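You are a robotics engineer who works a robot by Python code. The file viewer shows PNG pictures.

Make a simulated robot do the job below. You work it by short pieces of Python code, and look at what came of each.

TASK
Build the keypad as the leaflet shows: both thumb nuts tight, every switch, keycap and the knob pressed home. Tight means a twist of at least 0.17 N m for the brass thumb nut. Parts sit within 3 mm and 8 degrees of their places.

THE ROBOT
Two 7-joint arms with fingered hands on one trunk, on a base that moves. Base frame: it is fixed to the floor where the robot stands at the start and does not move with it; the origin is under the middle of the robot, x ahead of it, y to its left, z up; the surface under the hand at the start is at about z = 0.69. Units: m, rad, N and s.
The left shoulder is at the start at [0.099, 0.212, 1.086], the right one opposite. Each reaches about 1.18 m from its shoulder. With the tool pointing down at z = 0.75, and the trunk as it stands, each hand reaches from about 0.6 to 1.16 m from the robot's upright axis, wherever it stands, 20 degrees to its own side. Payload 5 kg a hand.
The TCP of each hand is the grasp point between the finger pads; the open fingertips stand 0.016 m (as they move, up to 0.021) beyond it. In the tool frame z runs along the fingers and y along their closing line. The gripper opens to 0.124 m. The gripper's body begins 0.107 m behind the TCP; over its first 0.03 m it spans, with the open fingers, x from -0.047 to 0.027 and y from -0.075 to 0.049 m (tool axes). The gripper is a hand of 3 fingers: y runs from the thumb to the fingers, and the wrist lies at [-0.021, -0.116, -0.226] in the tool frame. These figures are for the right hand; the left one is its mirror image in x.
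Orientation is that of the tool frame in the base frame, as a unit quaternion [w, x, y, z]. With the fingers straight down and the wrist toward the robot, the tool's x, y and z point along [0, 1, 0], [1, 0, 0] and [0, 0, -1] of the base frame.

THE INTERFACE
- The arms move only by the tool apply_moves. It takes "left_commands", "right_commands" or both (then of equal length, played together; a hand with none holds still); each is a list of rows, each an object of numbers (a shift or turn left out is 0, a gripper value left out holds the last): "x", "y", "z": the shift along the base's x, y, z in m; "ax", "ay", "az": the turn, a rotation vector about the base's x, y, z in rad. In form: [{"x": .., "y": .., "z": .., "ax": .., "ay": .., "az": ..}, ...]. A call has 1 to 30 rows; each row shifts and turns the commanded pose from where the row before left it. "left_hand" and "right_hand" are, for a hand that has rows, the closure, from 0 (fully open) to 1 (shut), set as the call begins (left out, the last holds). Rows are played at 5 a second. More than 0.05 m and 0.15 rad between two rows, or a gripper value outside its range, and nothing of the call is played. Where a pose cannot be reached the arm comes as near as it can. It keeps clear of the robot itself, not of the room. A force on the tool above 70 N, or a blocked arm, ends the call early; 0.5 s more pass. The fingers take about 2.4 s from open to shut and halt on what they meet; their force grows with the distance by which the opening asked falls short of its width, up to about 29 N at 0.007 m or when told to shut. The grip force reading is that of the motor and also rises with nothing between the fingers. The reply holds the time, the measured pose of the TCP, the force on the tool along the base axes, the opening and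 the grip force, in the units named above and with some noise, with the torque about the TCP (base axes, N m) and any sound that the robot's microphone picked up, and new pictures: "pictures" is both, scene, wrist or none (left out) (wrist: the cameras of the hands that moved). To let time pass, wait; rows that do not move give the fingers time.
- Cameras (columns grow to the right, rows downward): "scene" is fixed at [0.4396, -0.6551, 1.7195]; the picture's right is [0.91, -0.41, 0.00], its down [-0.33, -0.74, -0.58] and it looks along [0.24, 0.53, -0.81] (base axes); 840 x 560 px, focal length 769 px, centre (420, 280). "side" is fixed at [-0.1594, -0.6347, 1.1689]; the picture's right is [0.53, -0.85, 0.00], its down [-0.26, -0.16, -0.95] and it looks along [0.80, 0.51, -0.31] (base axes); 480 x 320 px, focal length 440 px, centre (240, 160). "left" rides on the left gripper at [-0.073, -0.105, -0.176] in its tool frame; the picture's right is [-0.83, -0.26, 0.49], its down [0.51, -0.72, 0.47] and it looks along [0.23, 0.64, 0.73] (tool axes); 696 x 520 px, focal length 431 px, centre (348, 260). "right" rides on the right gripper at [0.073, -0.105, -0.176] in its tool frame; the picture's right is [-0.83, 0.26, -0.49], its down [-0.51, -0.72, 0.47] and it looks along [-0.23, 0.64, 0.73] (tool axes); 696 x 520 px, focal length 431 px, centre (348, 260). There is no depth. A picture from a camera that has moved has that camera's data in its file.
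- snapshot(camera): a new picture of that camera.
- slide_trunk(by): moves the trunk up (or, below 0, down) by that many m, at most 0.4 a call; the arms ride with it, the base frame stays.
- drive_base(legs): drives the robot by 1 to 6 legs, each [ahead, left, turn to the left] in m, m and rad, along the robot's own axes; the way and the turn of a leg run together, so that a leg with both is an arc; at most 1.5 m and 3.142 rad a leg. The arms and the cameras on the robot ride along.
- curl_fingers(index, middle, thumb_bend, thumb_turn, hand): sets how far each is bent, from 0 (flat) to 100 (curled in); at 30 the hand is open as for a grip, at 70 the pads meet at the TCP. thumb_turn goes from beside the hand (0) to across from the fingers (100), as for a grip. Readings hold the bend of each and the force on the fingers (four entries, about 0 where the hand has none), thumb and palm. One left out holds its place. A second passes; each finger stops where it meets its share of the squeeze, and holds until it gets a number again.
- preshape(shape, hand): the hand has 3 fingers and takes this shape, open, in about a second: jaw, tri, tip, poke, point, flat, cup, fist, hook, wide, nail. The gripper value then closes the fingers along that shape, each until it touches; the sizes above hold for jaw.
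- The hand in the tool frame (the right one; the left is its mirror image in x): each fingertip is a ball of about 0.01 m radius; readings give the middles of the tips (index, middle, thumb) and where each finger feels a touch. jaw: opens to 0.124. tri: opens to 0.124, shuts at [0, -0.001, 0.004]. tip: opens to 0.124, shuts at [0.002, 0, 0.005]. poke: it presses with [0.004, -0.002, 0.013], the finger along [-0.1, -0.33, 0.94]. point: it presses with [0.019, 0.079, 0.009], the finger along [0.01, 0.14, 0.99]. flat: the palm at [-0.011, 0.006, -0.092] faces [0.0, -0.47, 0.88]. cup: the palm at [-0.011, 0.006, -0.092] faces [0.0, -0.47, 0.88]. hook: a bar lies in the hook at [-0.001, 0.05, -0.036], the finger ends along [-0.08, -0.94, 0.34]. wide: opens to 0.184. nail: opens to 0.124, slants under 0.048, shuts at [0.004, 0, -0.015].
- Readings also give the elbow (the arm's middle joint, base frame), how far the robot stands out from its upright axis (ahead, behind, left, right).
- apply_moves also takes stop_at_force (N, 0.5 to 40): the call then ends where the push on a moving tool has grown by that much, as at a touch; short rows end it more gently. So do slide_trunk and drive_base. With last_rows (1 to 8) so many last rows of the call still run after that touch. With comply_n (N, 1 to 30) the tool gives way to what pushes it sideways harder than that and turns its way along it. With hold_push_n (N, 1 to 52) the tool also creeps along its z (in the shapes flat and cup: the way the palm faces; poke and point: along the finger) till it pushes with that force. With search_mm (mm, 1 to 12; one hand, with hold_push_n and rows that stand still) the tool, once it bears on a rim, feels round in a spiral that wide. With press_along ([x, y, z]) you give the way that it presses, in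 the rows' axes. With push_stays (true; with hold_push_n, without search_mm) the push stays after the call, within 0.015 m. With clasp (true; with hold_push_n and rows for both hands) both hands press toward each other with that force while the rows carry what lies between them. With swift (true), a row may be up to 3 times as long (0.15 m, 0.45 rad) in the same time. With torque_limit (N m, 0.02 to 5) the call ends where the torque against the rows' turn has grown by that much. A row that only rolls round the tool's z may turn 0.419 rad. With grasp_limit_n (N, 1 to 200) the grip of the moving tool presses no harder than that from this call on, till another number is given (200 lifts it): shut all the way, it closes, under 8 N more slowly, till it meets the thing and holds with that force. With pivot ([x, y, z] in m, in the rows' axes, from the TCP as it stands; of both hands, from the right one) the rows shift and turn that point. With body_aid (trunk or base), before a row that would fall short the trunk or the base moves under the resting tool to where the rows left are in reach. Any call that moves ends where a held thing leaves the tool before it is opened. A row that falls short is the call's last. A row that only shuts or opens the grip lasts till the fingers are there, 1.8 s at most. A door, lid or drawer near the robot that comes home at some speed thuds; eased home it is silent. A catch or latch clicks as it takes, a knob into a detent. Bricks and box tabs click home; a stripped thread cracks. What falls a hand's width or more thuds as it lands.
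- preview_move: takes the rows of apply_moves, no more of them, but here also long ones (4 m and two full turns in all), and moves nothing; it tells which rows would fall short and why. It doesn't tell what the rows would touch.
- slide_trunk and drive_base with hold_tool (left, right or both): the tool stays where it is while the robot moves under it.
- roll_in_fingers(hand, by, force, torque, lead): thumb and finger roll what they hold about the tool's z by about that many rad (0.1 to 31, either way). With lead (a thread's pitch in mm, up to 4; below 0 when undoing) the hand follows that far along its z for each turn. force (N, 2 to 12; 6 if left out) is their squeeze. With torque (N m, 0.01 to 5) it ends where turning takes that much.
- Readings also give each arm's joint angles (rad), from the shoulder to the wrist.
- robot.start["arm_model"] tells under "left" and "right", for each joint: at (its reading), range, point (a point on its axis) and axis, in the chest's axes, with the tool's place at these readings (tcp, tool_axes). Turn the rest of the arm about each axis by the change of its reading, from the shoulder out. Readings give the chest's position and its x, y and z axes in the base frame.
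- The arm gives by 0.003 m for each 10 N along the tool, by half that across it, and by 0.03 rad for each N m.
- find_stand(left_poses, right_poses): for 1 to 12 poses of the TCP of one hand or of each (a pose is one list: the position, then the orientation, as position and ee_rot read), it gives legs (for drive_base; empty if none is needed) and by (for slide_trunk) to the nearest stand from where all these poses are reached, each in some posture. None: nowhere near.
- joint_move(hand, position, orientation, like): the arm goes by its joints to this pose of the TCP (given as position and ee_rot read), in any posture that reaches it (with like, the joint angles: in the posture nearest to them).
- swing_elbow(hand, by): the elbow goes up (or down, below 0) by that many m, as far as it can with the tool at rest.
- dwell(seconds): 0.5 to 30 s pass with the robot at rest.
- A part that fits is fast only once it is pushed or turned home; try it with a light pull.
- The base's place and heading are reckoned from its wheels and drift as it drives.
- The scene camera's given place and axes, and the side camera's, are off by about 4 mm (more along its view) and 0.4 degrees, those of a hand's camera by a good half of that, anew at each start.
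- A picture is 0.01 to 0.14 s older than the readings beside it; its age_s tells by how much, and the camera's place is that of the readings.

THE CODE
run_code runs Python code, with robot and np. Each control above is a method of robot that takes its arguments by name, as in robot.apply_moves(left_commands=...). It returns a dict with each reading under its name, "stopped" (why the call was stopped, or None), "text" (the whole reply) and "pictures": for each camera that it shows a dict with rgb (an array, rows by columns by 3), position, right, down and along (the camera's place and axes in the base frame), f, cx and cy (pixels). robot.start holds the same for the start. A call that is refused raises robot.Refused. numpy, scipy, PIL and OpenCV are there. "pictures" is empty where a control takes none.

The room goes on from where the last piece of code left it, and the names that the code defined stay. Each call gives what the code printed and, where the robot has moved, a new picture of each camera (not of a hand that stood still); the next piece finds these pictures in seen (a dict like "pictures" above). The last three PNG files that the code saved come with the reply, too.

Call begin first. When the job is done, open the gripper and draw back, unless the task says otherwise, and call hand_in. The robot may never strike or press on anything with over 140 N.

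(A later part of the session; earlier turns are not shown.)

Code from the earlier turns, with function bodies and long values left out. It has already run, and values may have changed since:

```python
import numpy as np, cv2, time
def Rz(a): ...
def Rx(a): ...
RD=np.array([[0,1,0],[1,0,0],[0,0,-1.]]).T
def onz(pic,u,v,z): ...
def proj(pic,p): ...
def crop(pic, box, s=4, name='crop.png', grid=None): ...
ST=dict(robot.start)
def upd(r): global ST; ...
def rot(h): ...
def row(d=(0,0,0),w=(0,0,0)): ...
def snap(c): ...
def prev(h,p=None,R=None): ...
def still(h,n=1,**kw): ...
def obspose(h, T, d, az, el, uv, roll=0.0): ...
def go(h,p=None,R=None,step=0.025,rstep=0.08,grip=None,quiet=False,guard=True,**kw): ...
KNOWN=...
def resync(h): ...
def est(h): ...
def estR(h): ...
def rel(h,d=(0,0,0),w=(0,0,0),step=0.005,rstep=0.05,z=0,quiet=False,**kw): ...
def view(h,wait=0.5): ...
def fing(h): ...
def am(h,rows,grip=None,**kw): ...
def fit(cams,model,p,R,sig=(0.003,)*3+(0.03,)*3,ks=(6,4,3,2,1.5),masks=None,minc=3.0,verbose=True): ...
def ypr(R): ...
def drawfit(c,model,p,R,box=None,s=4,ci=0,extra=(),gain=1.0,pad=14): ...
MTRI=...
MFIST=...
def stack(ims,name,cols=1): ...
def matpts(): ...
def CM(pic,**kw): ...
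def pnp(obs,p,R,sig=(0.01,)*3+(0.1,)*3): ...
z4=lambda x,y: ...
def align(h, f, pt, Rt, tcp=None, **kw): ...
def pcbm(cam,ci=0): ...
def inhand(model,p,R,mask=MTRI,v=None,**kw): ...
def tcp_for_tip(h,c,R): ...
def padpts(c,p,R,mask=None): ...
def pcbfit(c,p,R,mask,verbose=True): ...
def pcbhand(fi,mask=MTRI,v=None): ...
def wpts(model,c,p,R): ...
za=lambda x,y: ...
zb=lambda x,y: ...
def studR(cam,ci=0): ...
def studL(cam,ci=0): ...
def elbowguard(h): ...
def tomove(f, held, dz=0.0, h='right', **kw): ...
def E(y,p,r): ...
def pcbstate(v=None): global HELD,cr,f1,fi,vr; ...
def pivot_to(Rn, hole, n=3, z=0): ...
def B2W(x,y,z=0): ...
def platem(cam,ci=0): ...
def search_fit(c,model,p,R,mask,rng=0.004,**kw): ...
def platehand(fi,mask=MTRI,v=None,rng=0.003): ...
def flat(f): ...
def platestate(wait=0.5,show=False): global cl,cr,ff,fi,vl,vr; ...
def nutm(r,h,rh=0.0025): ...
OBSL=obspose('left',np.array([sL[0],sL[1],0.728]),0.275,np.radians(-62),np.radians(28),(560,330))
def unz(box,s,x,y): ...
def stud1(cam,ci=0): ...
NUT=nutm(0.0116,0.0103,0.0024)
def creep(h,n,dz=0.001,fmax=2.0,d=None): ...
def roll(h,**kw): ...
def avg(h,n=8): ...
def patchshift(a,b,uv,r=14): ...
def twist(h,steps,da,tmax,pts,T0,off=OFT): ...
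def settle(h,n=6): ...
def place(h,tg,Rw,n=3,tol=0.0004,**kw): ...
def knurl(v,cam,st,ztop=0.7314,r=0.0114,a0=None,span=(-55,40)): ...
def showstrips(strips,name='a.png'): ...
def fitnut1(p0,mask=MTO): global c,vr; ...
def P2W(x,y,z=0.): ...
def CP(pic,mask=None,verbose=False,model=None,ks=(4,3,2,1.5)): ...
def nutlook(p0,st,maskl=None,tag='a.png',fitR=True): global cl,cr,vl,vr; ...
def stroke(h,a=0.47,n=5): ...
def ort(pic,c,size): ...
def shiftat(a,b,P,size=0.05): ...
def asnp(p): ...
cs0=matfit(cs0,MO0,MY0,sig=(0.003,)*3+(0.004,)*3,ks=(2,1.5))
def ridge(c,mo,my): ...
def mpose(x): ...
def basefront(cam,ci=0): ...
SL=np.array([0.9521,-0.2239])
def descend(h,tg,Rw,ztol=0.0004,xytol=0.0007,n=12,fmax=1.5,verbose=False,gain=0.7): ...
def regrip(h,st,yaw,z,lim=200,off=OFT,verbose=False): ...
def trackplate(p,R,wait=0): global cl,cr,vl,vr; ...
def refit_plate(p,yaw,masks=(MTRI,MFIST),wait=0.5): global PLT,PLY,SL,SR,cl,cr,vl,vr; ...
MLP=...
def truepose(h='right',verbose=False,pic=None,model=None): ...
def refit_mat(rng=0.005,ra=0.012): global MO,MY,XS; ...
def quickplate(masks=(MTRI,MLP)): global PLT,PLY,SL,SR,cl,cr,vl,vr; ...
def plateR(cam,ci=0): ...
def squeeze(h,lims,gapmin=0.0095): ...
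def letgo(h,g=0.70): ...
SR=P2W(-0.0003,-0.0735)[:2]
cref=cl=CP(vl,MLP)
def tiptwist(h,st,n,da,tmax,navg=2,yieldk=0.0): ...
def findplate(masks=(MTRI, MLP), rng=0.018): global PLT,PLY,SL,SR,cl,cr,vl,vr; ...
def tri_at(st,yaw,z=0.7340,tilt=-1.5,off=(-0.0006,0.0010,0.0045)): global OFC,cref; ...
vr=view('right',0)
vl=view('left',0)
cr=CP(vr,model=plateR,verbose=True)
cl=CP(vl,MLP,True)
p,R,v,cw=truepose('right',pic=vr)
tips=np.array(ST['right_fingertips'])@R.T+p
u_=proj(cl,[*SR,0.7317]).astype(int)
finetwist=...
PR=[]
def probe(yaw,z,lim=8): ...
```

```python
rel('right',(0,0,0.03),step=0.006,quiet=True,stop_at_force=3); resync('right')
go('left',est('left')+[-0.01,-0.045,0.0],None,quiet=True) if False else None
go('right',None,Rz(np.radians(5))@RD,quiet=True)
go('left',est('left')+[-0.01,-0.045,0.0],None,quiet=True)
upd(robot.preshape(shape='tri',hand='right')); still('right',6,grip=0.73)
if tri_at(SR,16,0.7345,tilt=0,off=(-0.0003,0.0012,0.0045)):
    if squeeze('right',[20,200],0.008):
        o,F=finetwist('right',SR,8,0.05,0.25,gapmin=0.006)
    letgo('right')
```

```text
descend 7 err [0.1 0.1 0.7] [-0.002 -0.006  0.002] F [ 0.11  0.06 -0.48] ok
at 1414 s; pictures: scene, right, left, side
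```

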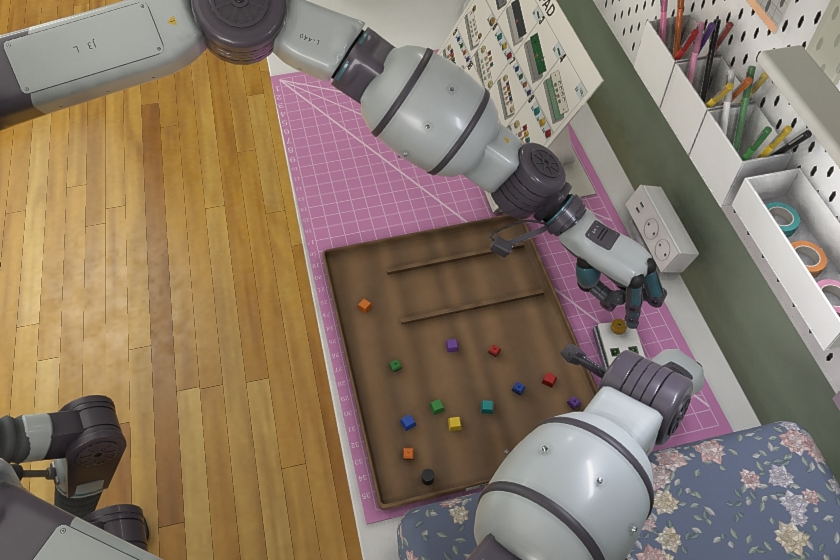

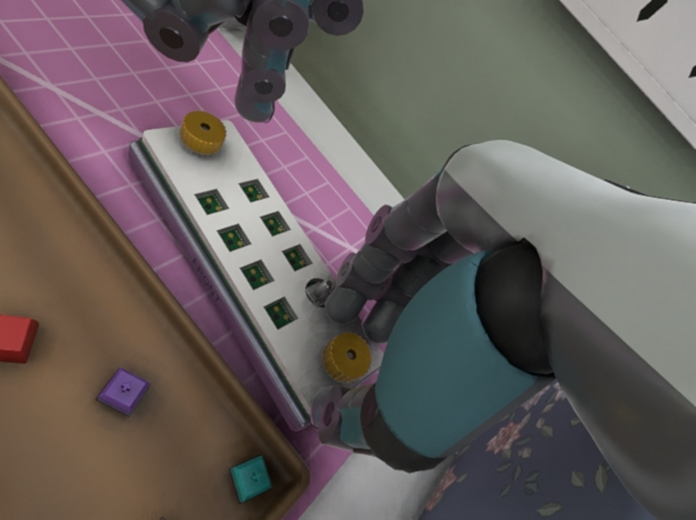

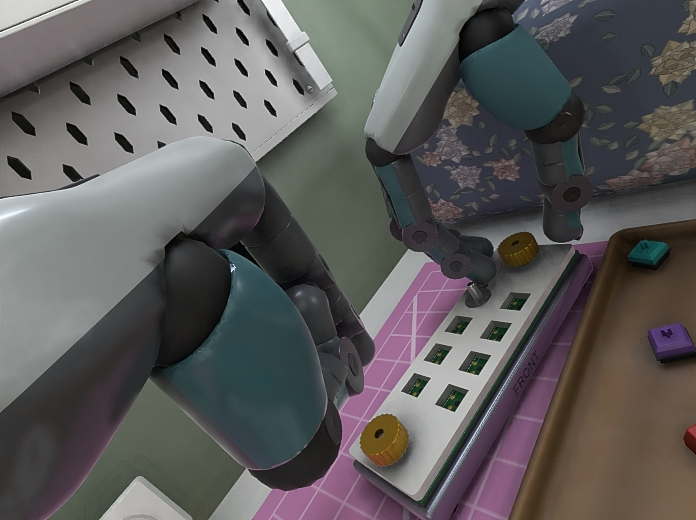

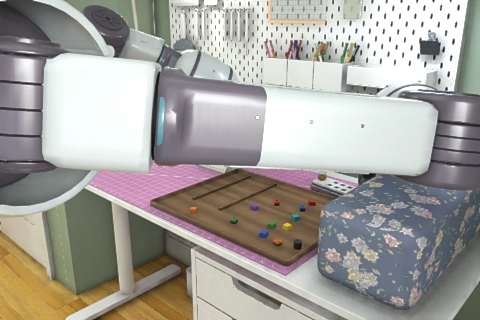

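```python
rel('right',(0,0,0.0006),z=1,quiet=True); p,R,v,cw=truepose('right'); print(p-[*SR,0])
if squeeze('right',[20,200],0.008):
    o,F=finetwist('right',SR,8,0.05,0.25,gapmin=0.006)
letgo('right',0.76)
```

```text
[-0.0014 -0.0002  0.7349]
   lim 20 gap 0.0126 gf 14.3 F [0.6, 1.2, 0.1] Tz -0.01 z 0.7349 [[13.6, 15.1], [-13.5, 15.0], [0.0, -18.1]] [6.2, 5.9, 0.0, 0.0, 12.1, 0.0]
   lim 200 gap 0.0124 gf 20.3 F [-0.4, 0.4, 0.2] Tz -0.02 z 0.7349 [[12.0, 14.9], [-13.5, 14.7], [-0.2, -16.9]] [10.9, 9.9, 0.0, 0.0, 18.4, 0.0]
  0 yaw 13.5 T 0.014 [-2.5  1.8  0.4] 0.0102 [[12.4, 12.9], [-12.8, 14.4], [-0.2, -16.9]] [14.3, 12.5, 0.1, 0.0, 27.1, 0.0] 
  1 yaw 10.7 T 0.080 [0.4 2.4 0. ] 0.0101 [[12.4, 12.9], [-12.9, 13.4], [1.0, -17.1]] [16.4, 14.3, 0.0, 0.0, 25.4, 0.1] 
  2 yaw 8.0 T 0.130 [0.  2.7 0.8] 0.0096 [[12.2, 12.2], [-12.9, 13.4], [-0.6, -16.8]] [20.9, 17.5, 0.0, 0.1, 27.1, 0.1] 
  3 yaw 5.5 T 0.232 [0.2 3.9 0.1] 0.0096 [[12.2, 12.2], [-12.7, 15.0], [-2.3, -17.6]] [22.5, 17.4, 0.0, 0.1, 26.6, 0.0] 
  4 yaw 2.3 T 0.273 [ 0.8 -0.2  1.8] 0.0098 [[12.6, 11.7], [-12.7, 15.0], [-2.3, -17.6]] [21.2, 15.2, 0.1, 0.0, 28.8, 0.0] 
  open: F [-0.3, -0.3, -0.1] fingers [0.0, 0.0, 0.0, 0.1, 0.0, 0.1] None
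at 1426 s; pictures: scene, right, side, a.png
```

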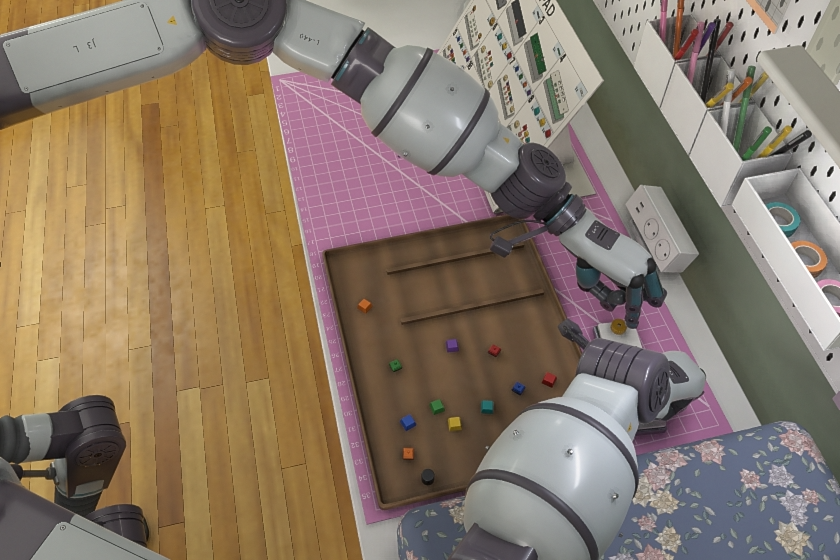

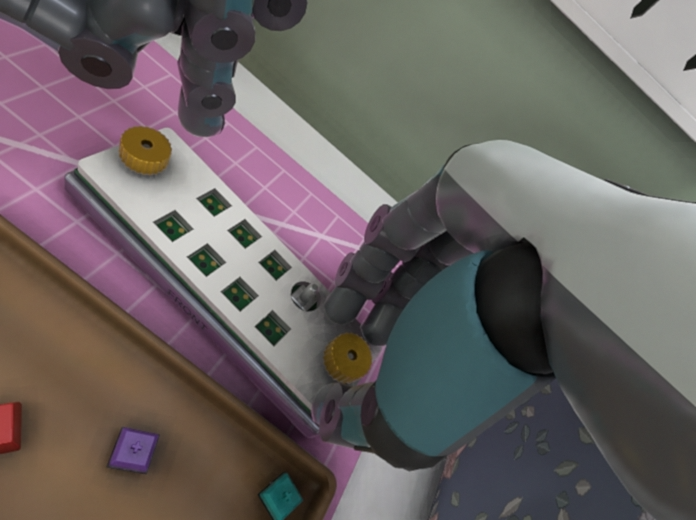

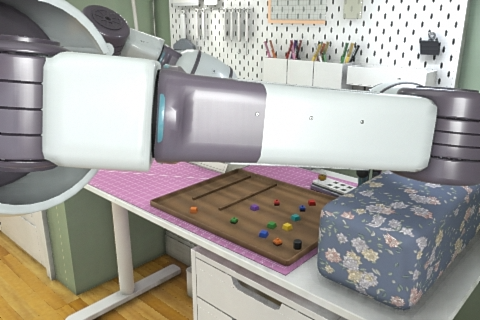

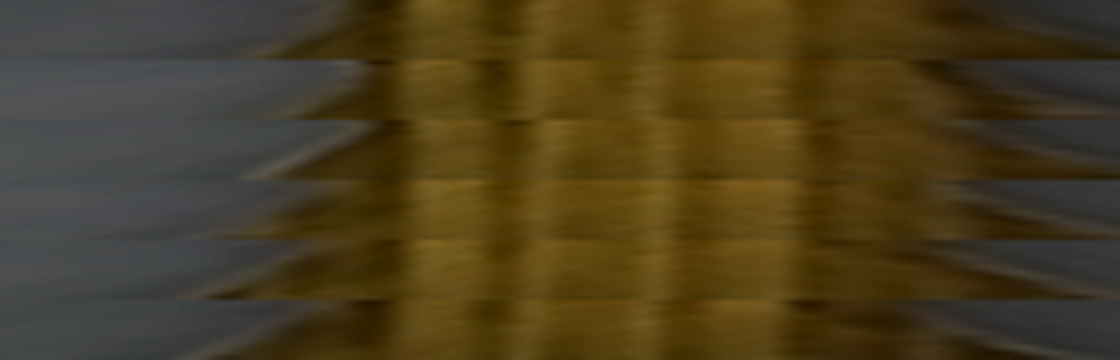

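```python
r=rel('right',(0,0,0.035),step=0.004,stop_at_force=3); resync('right')
upd(robot.preshape(shape='fist',hand='left'))
go('left',(0.985,-0.17,0.80),OBSL[1],step=0.015,quiet=True)
go('left',OBSL[0]+[-0.003,0.014,0.003],OBSL[1],step=0.015)
go('right',(0.945,-0.26,0.785),Rz(np.radians(10))@RD,step=0.015)
MLP0=MLP; MLP=MFIST
f=findplate(masks=(MTRI,MFIST),rng=0.0045)
cr=CP(vr); cl=CP(vl)
fn=fit([cr,cl],NUT,(*SL,0.7316),np.eye(3),sig=(0.002,0.002,0.002,0.01,0.01,1e-5),masks=[MTRI,None],ks=(4,3,2,1.5)); print(SL)
SL=fn['p'][:2].copy()
```

```text
R t=1428.1 p=[ 0.9275 -0.3452  0.769 ] est=[ 0.9267 -0.3454  0.7704] F=[0.7, -0.6, 0.4] T=[-0.01, 0.01, 0.01] gap=0.0321 gf=0.1 elz=1.04
L t=1432.3 p=[ 1.0062 -0.1141  0.7969] est=[ 1.0066 -0.1141  0.7974] F=[0.1, 0.6, -0.7] T=[-0.01, 0.02, 0.01] gap=0.0000 gf=0.0 elz=1.04 eR=[-0.002, 0.003, -0.003]
R t=1434.0 p=[ 0.9426 -0.2601  0.7875] est=[ 0.9434 -0.2601  0.7867] F=[0.2, -0.4, -0.5] T=[-0.02, -0.01, 0.02] gap=0.0321 gf=0.1 elz=1.05 eR=[0.002, -0.001, -0.003]
  fit p [ 0.9512 -0.2776  0.7175] ypr [-17.9   -0.2   -0.11] dx [ 0.2 -0.  -0.5 -2.8 -2.7 -1. ] inl 459/522 med 0.11 sd [0.07 0.09 0.07 1.26 1.77 1.43]
  fit p [ 0.9734 -0.2067  0.7318] ypr [-0.   -0.04  0.09] dx [-0.6  0.4  0.2  1.6 -0.7  0. ] inl 89/108 med 0.35 sd [0.15 0.13 0.16 8.62 8.63 0.01]
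[ 0.974  -0.2072]
at 1434 s; pictures: scene, right, left, side
```

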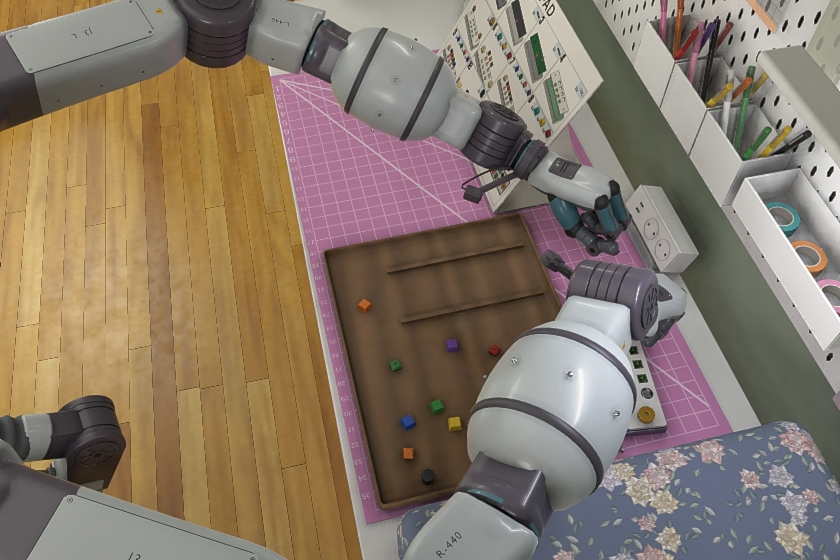

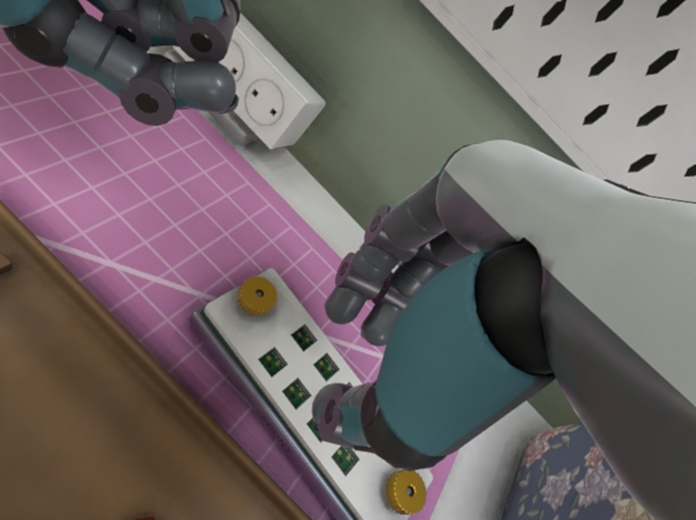

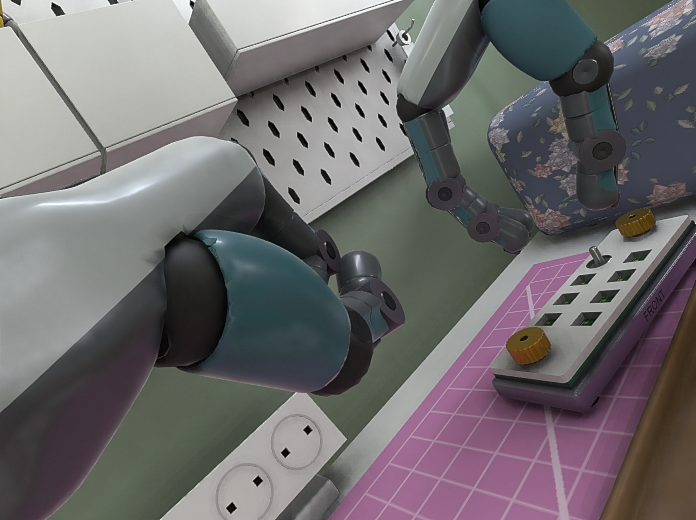

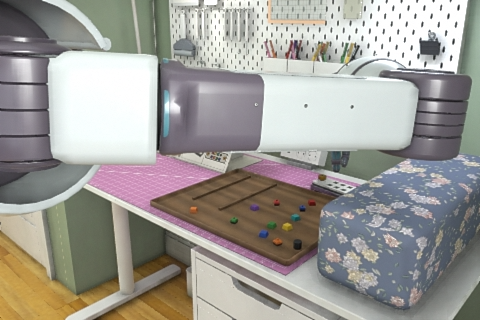

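```python
PMODEL=platem
if tri_at(SL,15,0.7346,tilt=0,off=(-0.0003,0.0012,0.0045)):
    if squeeze('right',[20,200,200],0.008):
        o,F=finetwist('right',SL,9,0.05,0.25,gapmin=0.006)
    letgo('right',0.74)
```

```text
descend 11 err [0.2 0.4 0.7] [ 0.001 -0.004  0.   ] F [ 0.18 -0.06  0.09] ok
at 1451 s; pictures: scene, right, side
```

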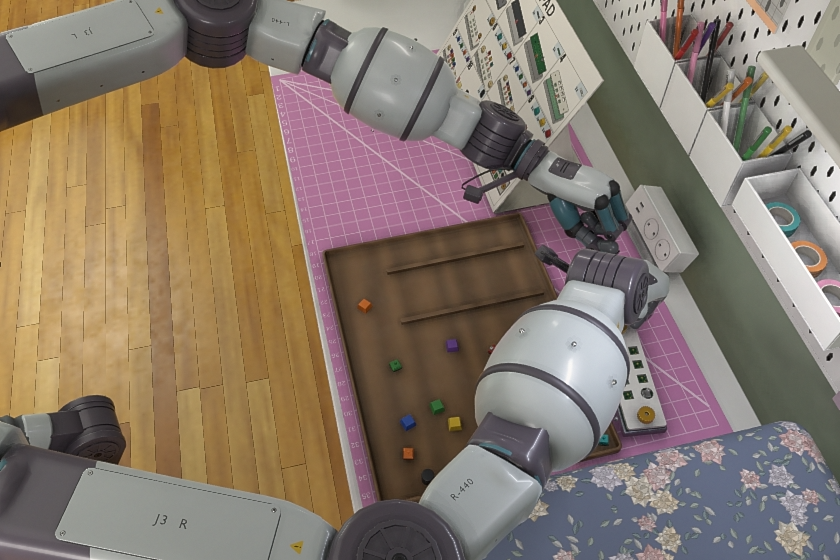

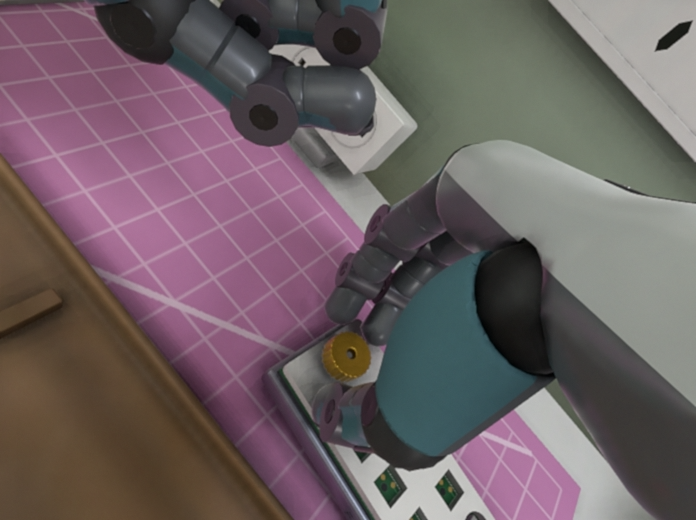

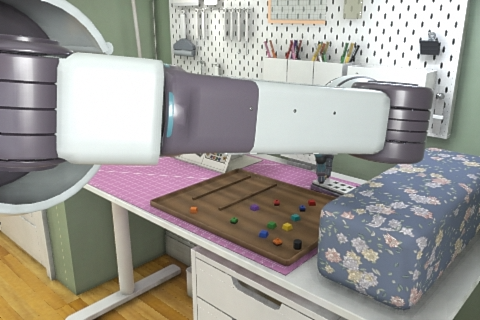

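```python
rel('right',(0,0,0.0004),z=1,quiet=True); p,R,v,cw=truepose('right'); print(p-[*SL,0])
if p[2]<0.7352 and squeeze('right',[20,200,200],0.008):
    o,F=finetwist('right',SL,9,0.05,0.25,gapmin=0.006)
letgo('right',0.74)
```

```text
[-0.0019 -0.0014  0.7339]
   lim 20 gap 0.0148 gf 20.1 F [1.4, -2.0, 0.0] Tz -0.04 z 0.7349 [[13.5, 17.6], [-12.5, 11.9], [-0.4, -17.2]] [10.6, 9.5, 0.0, 0.0, 17.1, 0.0]
   lim 200 gap 0.0128 gf 28.9 F [1.6, -4.5, -0.1] Tz -0.05 z 0.7351 [[13.1, 18.1], [-12.4, 11.4], [-1.3, -15.8]] [15.9, 15.9, 0.1, 0.1, 23.6, 0.0]
   lim 200 gap 0.0128 gf 29.6 F [0.2, -4.5, 0.3] Tz -0.07 z 0.7351 [[13.3, 17.2], [-12.4, 11.4], [-1.3, -15.8]] [15.6, 16.0, 0.0, 0.1, 23.8, 0.0]
  0 yaw 11.9 T 0.002 [-2.7 -4.   0. ] 0.0123 [[13.3, 17.2], [-12.4, 13.0], [-1.2, -15.7]] [15.9, 14.6, 0.0, 0.1, 26.3, 0.0] 
  1 yaw 9.4 T 0.013 [-1.7 -2.2 -0.1] 0.0122 [[13.3, 17.2], [-13.8, 13.5], [-1.2, -15.7]] [16.3, 15.0, 0.0, 0.0, 25.9, 0.0] 
  2 yaw 6.5 T 0.029 [-2.  -1.8 -0.4] 0.0112 [[12.1, 16.2], [-11.7, 13.1], [-0.6, -17.7]] [18.3, 15.8, 0.0, 0.1, 26.3, 0.0] 
  3 yaw 3.6 T 0.057 [-0.4  0.  -2.9] 0.0109 [[12.1, 16.2], [-11.7, 13.1], [-0.6, -17.7]] [18.9, 14.4, 0.0, 0.0, 24.4, 0.0] 
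  4 yaw 0.5 T 0.102 [-1.4  1.5 -2.1] 0.0108 [[12.1, 16.2], [-11.7, 13.1], [0.3, -16.3]] [18.1, 14.3, 0.1, 0.0, 24.2, 0.1] 
  5 yaw -1.8 T 0.142 [-1.   1.3 -1. ] 0.0108 [[12.1, 16.2], [-12.1, 13.9], [0.3, -16.3]] [18.2, 15.0, 0.1, 0.0, 24.4, 0.0] 
  6 yaw -5.2 T 0.145 [-1.   4.4 -1.7] 0.0112 [[12.1, 16.2], [-11.6, 13.9], [1.7, -16.3]] [20.4, 14.2, 0.0, 0.0, 25.7, 0.0] 
  7 yaw -7.5 T 0.130 [-0.6  2.7 -0.6] 0.0113 [[12.1, 16.2], [-12.4, 14.1], [0.1, -15.1]] [19.6, 15.8, 0.0, 0.0, 25.6, 0.1] 
  8 yaw -10.7 T 0.169 [1.8 2.7 0.4] 0.0113 [[13.1, 15.7], [-11.6, 16.4], [-0.5, -15.3]] [20.6, 17.2, 0.0, 0.0, 25.5, 0.0] 
  open: F [0.4, -0.4, -0.6] fingers [0.0, 0.0, 0.0, 0.1, 0.0, 0.0] None
at 1468 s; pictures: scene, right, side, a.png
```

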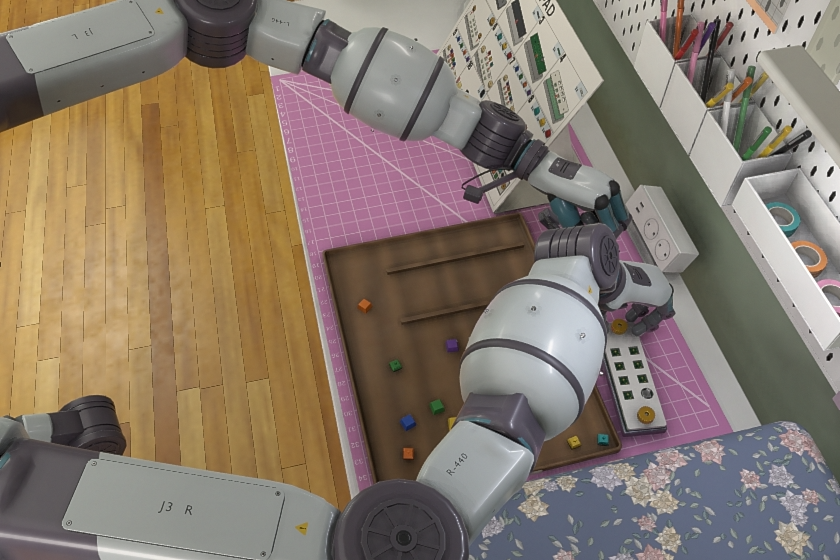

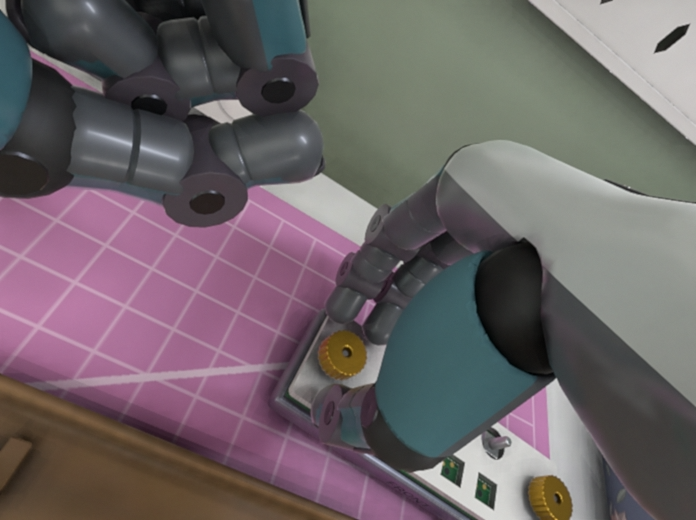

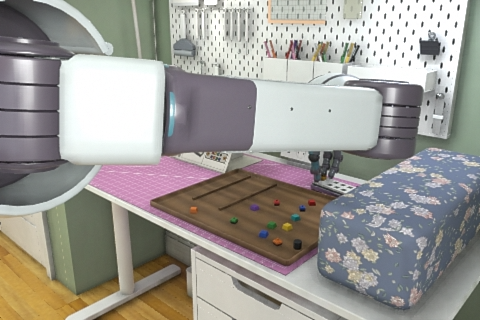

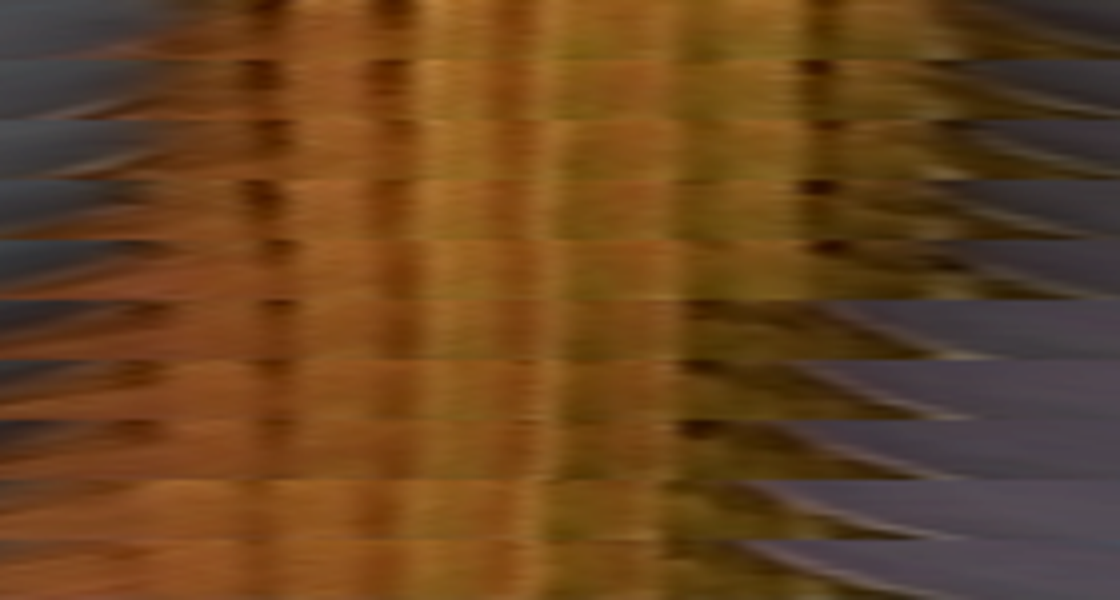

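```python
go('left',est('left')+[0.004,0.025,0.0],None,quiet=True)
if tri_at(SL,-3,0.7346,tilt=0,off=(-0.0008,0.0012,0.0045)):
    if squeeze('right',[20,200,200],0.008):
        o,F=finetwist('right',SL,8,0.05,0.25,gapmin=0.006)
    letgo('right',0.74)
```

```text
descend 11 err [-0.   0.8  1.1] [-0.003 -0.001  0.004] F [-0.36  0.21  0.15] NOT OK
at 1482 s; pictures: scene, right, left, side
```

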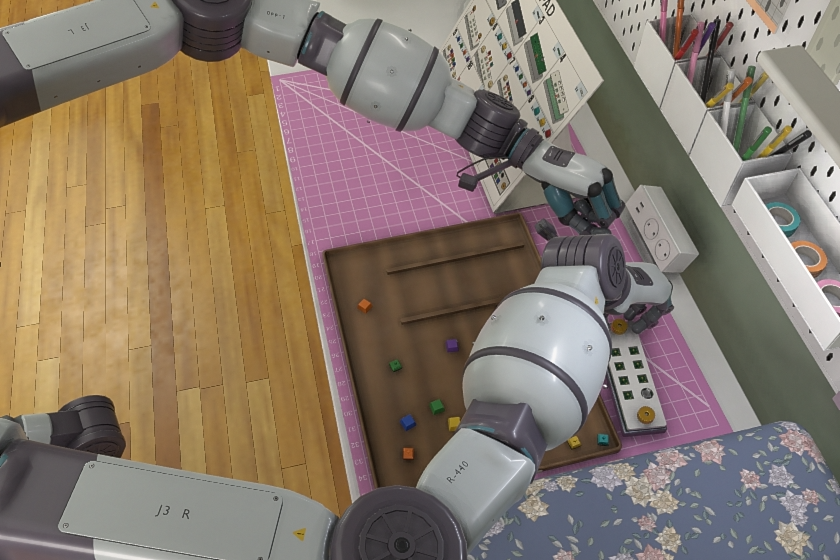

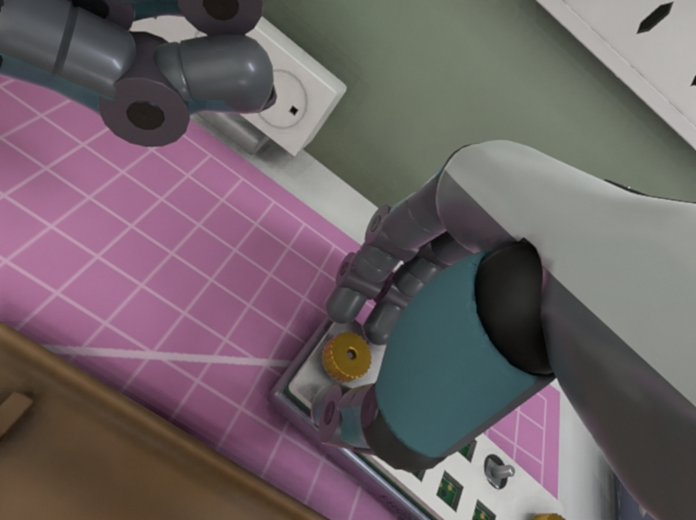

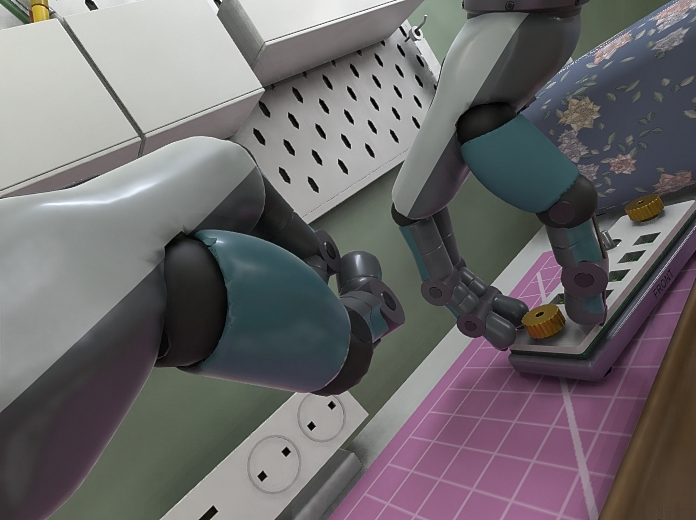

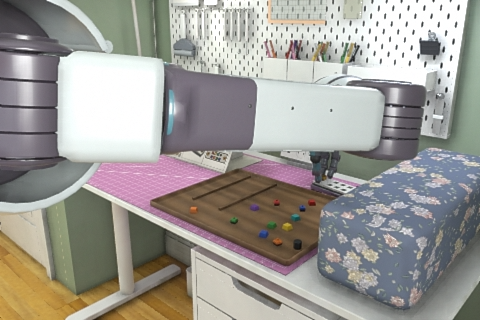

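```python
def trimz(z,st,n=4):
    for i in range(n):
        p,R,v,cw=truepose('right'); e=z-p[2]; print('  pos',np.round((p-[*st,z])*1000,1))
        if abs(e)<0.00045: return True
        rel('right',(0,0,e*0.6),z=1,quiet=True)
    return False
if trimz(0.7345,SL) and squeeze('right',[20,200,200],0.008):
    o,F=finetwist('right',SL,8,0.05,0.25,gapmin=0.006)
letgo('right',0.74)
```

```text
pos [-1.1  0.1 -0.9]
  pos [-0.7  1.1  0.4]
   lim 20 gap 0.0129 gf 17.4 F [-1.3, -0.1, 0.4] Tz -0.03 z 0.7356 [[12.4, 14.3], [-13.4, 14.3], [0.1, -17.8]] [6.4, 6.0, 0.0, 0.0, 14.1, 0.1]
   lim 200 gap 0.0121 gf 29.0 F [-2.6, -0.4, 0.3] Tz -0.05 z 0.7356 [[12.5, 14.0], [-13.4, 14.3], [0.7, -16.7]] [12.4, 14.2, 0.0, 0.0, 26.0, 0.1]
   lim 200 gap 0.0113 gf 29.0 F [-3.6, -0.9, 0.8] Tz -0.06 z 0.7356 [[11.7, 14.5], [-12.5, 15.3], [0.7, -16.7]] [13.5, 16.0, 0.0, 0.0, 27.4, 0.0]
  0 yaw -6.1 T 0.023 [-0.6  1.   0.6] 0.011 [[11.7, 14.5], [-12.5, 15.3], [0.7, -16.7]] [14.2, 16.2, 0.0, 0.0, 26.8, 0.0] 
  1 yaw -8.8 T 0.073 [-0.   0.8  0.5] 0.0107 [[11.7, 14.5], [-12.5, 15.3], [0.6, -17.1]] [16.3, 17.9, 0.1, 0.0, 26.6, 0.1] 
  2 yaw -11.4 T 0.101 [0.3 1.6 0.4] 0.0107 [[11.7, 14.5], [-11.7, 16.0], [-1.8, -16.2]] [16.3, 17.7, 0.1, 0.1, 26.7, 0.0] 
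  3 yaw -14.1 T 0.180 [-0.6  3.8  0.2] 0.0107 [[13.4, 13.1], [-12.2, 14.7], [-1.8, -16.2]] [17.9, 14.7, 0.0, 0.1, 26.4, 0.0] 
  4 yaw -17.1 T 0.213 [-1.8  2.5  0.2] 0.0105 [[13.4, 13.1], [-13.8, 14.4], [-1.2, -16.6]] [17.8, 13.3, 0.1, 0.0, 27.6, 0.0] 
  5 yaw -20.0 T 0.223 [-0.   0.6  2.2] 0.0104 [[12.3, 14.2], [-12.8, 14.7], [1.0, -15.7]] [22.8, 19.6, 0.0, 0.0, 26.6, 0.0] 
  6 yaw -22.7 T 0.207 [-3.2  0.1  2.6] 0.0106 [[13.9, 14.6], [-12.8, 14.7], [0.2, -16.4]] [20.4, 18.4, 0.1, 0.1, 28.1, 0.0] 
  7 yaw -25.7 T 0.246 [-0.9 -2.3  1.6] 0.0106 [[13.1, 12.8], [-13.1, 14.2], [0.2, -16.4]] [19.7, 19.3, 0.1, 0.0, 27.7, 0.0] 
  open: F [-0.2, -0.4, 0.3] fingers [0.0, 0.0, 0.0, 0.1, 0.0, 0.1] None
at 1499 s; pictures: scene, right, side, a.png
```

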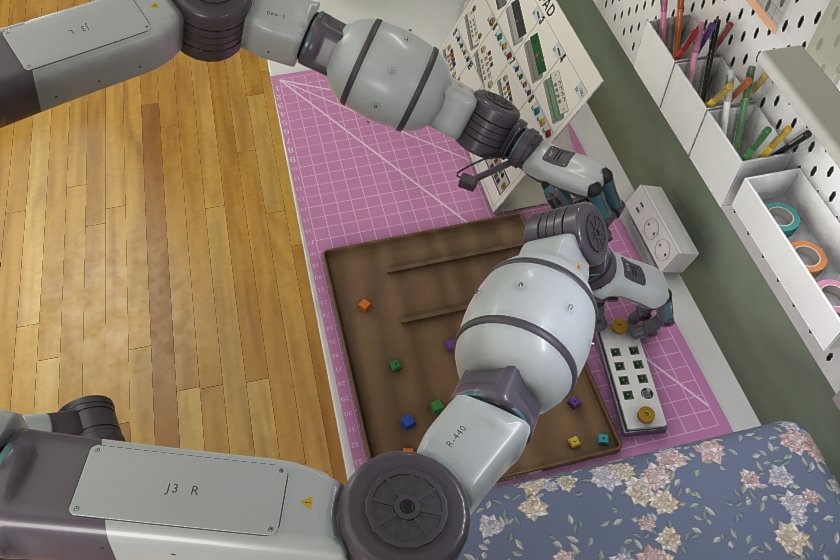

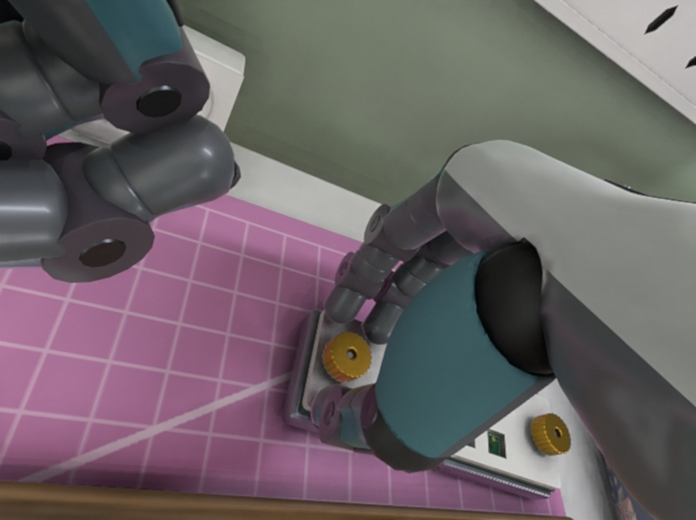

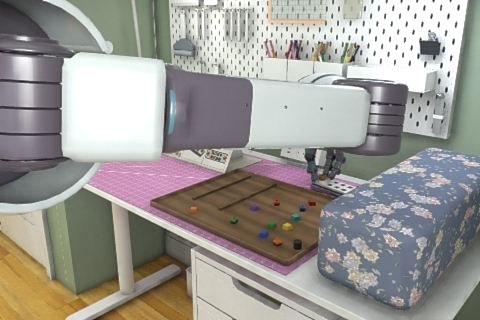

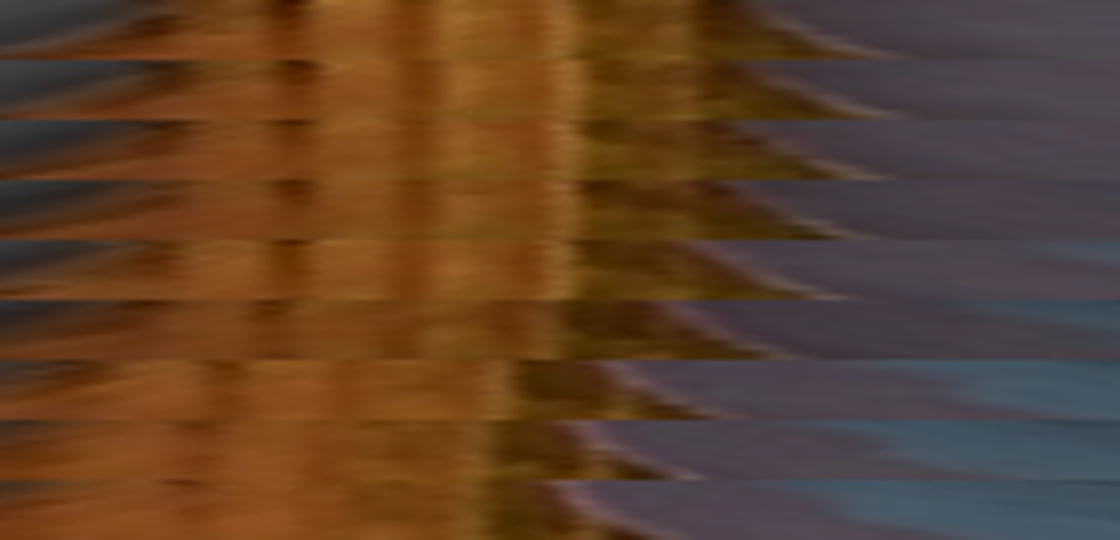

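```python
r=rel('right',(0,0,0.04),step=0.005,stop_at_force=3); resync('right')
go('right',(0.86,-0.22,0.79),Rz(np.radians(-5))@RD,step=0.02,quiet=True)
refit_mat(0.003,0.006)
cs=dict(cs0); cs['rgb']=snap('scene')['rgb']
PIX=dict(cap_orange=(364,305),sw_green=(395,365),cap_purple=(452,345),sw_red=(494,351),cap_red=(549,380),sw_blue=(518,388),sw_purple=(574,403),cap_teal=(487,407),cap_green=(437,406),cap_yellow=(455,424),cap_blue=(408,422),sw_orange=(408,454),knob=(428,476),sw_yellow=(573,441),sw_teal=(603,439))
PART={k:onz(cs,*v,0.705) for k,v in PIX.items()}
for k in PART: print(k,PART[k])
T=PART['sw_red'].copy()
go('right',(T[0],T[1],0.76),Rz(np.radians(0))@RD,step=0.02)
upd(robot.preshape(shape='nail',hand='right'))
for g in (0.6,0.7,0.75,0.8,0.85,0.9): still('right',5,grip=g); print(g,end=''); fing('right')
still('right',4,grip=0.78)
O=obspose('left',T+[0,0,0.01],0.25,np.radians(-80),np.radians(24),(560,330))
prev('left',*O)
```

```text
R t=1501.3 p=[ 0.9708 -0.2045  0.7767] est=[ 0.9716 -0.2043  0.776 ] F=[0.2, -0.3, 0.6] T=[-0.01, -0.01, -0.04] gap=0.0335 gf=0.0 elz=1.04
mat [10.84 10.05 13.14] 4560.1337890625
cap_orange [0.638  0.0011 0.705 ]
sw_green [ 0.6406 -0.1193  0.705 ]
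cap_purple [ 0.734  -0.1225  0.705 ]
sw_red [ 0.7879 -0.1582  0.705 ]
cap_red [ 0.8397 -0.2358  0.705 ]
sw_blue [ 0.7913 -0.2288  0.705 ]
sw_purple [ 0.8542 -0.2837  0.705 ]
cap_teal [ 0.7355 -0.2378  0.705 ]
cap_green [ 0.6698 -0.2068  0.705 ]
cap_yellow [ 0.6815 -0.2431  0.705 ]
cap_blue [ 0.6213 -0.2129  0.705 ]
sw_orange [ 0.6019 -0.2575  0.705 ]
knob [ 0.6142 -0.2981  0.705 ]
sw_yellow [ 0.8224 -0.3345  0.705 ]
sw_teal [ 0.8627 -0.3491  0.705 ]
R t=1504.8 p=[ 0.7863 -0.1564  0.7618] est=[ 0.7869 -0.157   0.7611] F=[-0.5, 0.2, -0.6] T=[-0.01, 0.03, -0.01] gap=0.0335 gf=0.0 elz=1.03 eR=[0.001, -0.007, -0.001]
0.6  tips [[0.0035, 0.0344, -0.0134], [-0.0131, -0.0033, -0.0574], [0.0017, -0.0353, -0.0153]] forces [0.0, 0.1, 0.1, 0.0, 0.0, 0.0] gap 0.0492 gf 0.2
0.7  tips [[0.0044, 0.0288, -0.0145], [-0.0131, -0.0033, -0.0574], [0.0025, -0.0291, -0.0166]] forces [0.0, 0.0, 0.1, 0.0, 0.0, 0.1] gap 0.0379 gf 0.0
0.75  tips [[0.0041, 0.0248, -0.0149], [-0.0131, -0.0033, -0.0574], [0.0034, -0.026, -0.0172]] forces [0.1, 0.0, 0.0, 0.0, 0.1, 0.1] gap 0.0305 gf 0.1
0.8  tips [[0.005, 0.0227, -0.0143], [-0.0131, -0.0033, -0.0574], [0.0029, -0.023, -0.0158]] forces [0.0, 0.1, 0.0, 0.0, 0.1, 0.0] gap 0.0246 gf 0.1
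0.85  tips [[0.0056, 0.0194, -0.0138], [-0.0131, -0.0033, -0.0574], [0.0036, -0.0196, -0.0167]] forces [0.1, 0.0, 0.0, 0.0, 0.0, 0.0] gap 0.018 gf 0.1
0.9  tips [[0.006, 0.0165, -0.0149], [-0.0131, -0.0033, -0.0574], [0.0032, -0.0171, -0.0169]] forces [0.0, 0.0, 0.1, 0.1, 0.0, 0.0] gap 0.0131 gf 0.0
yaw,pitch [-74.7897 -45.2839] cam [0.7482 0.0667 0.8167] tcp [ 0.8708 -0.1061  0.7682] wrist [0.8276 0.1331 0.8448]
every row is in reach
left fingertips at the last pose, as now bent (base frame): [[0.849, -0.057, 0.813], [0.869, -0.05, 0.812], [0.845, -0.112, 0.8]]
at 1517 s; pictures: scene, right, side
```

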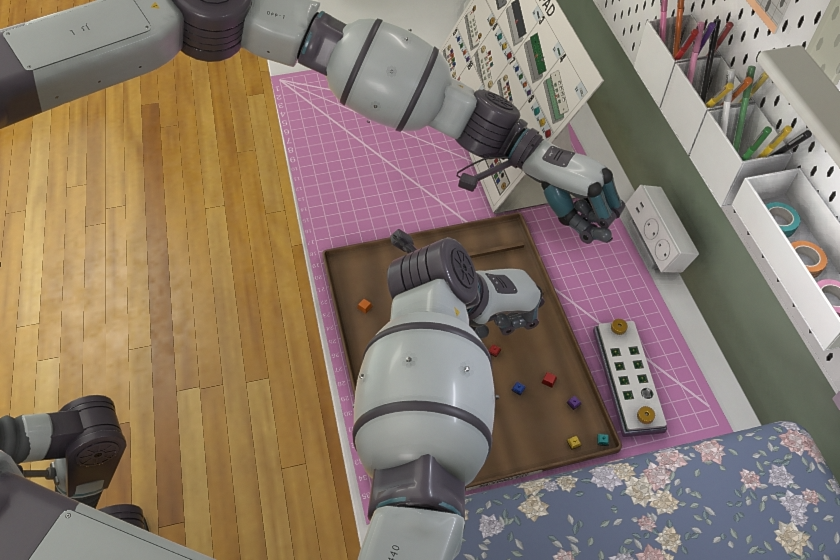

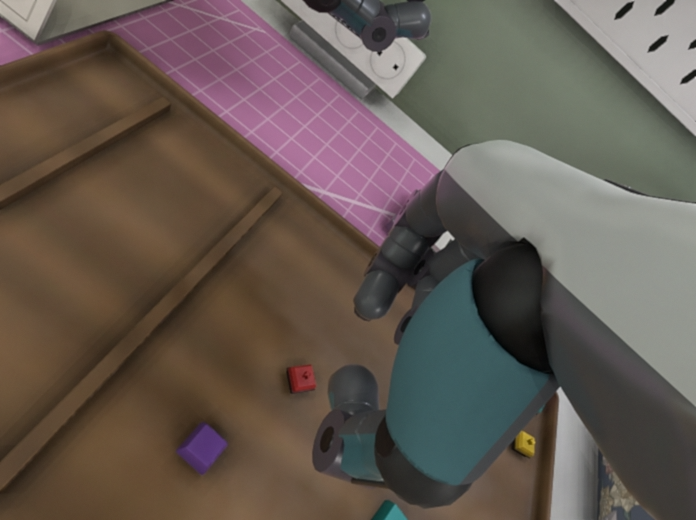

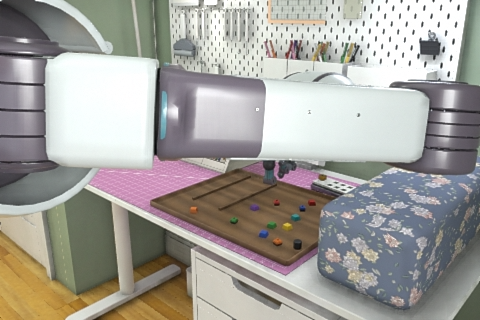

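```python
O=obspose('left',T+[0,0,0.01],0.275,np.radians(-80),np.radians(24),(560,330))
go('left',(0.93,-0.08,0.80),None,step=0.015,quiet=True)
go('left',O[0],O[1],step=0.012,stop_at_force=5)
go('right',(T[0]+0.0,T[1]-0.004,0.728),None,step=0.008,stop_at_force=3)
vr=view('right'); vl=view('left',0); cr=CM(vr); cl=CM(vl)
u_=proj(cl,T+[0,0,0.015]).astype(int); print(u_)
stack([crop(vr,(280,280,420,440),5,None),crop(np.clip(vl['rgb']*1.4,0,255),(u_[0]-90,u_[1]-100,u_[0]+90,u_[1]+60),5,None)],'a.png',2)
```

```text
yaw,pitch [-74.7897 -45.2839] cam [0.7442 0.0892 0.8269] tcp [ 0.8669 -0.0836  0.7783] wrist [0.8236 0.1556 0.8549]
L t=1521.5 p=[ 0.8677 -0.0837  0.7782] est=[ 0.8674 -0.0837  0.7783] F=[0.5, -0.4, -0.1] T=[0.02, -0.01, -0.02] gap=0.0000 gf=0.0 elz=1.04 eR=[-0.001, -0.003, 0.005]
R t=1523.4 p=[ 0.7888 -0.1621  0.7281] est=[ 0.7882 -0.1622  0.728 ] F=[0.1, 0.6, -0.7] T=[0.04, 0.03, -0.03] gap=0.0283 gf=0.1 elz=1.02
  mat x [ 0.1 -0.5 -0.3  0.2 -0.2 -0.9] n 133 med 0.07 sd [0.41 0.53 0.63 1.38 1.35 1.13]
  mat x [ 0.6  0.5 -0.2  2.2  1.2 -0.1] n 132 med 0.06 sd [0.71 0.61 0.61 1.31 1.18 1.54]
[555 324]
at 1524 s; pictures: scene, right, left, side, a.png
```

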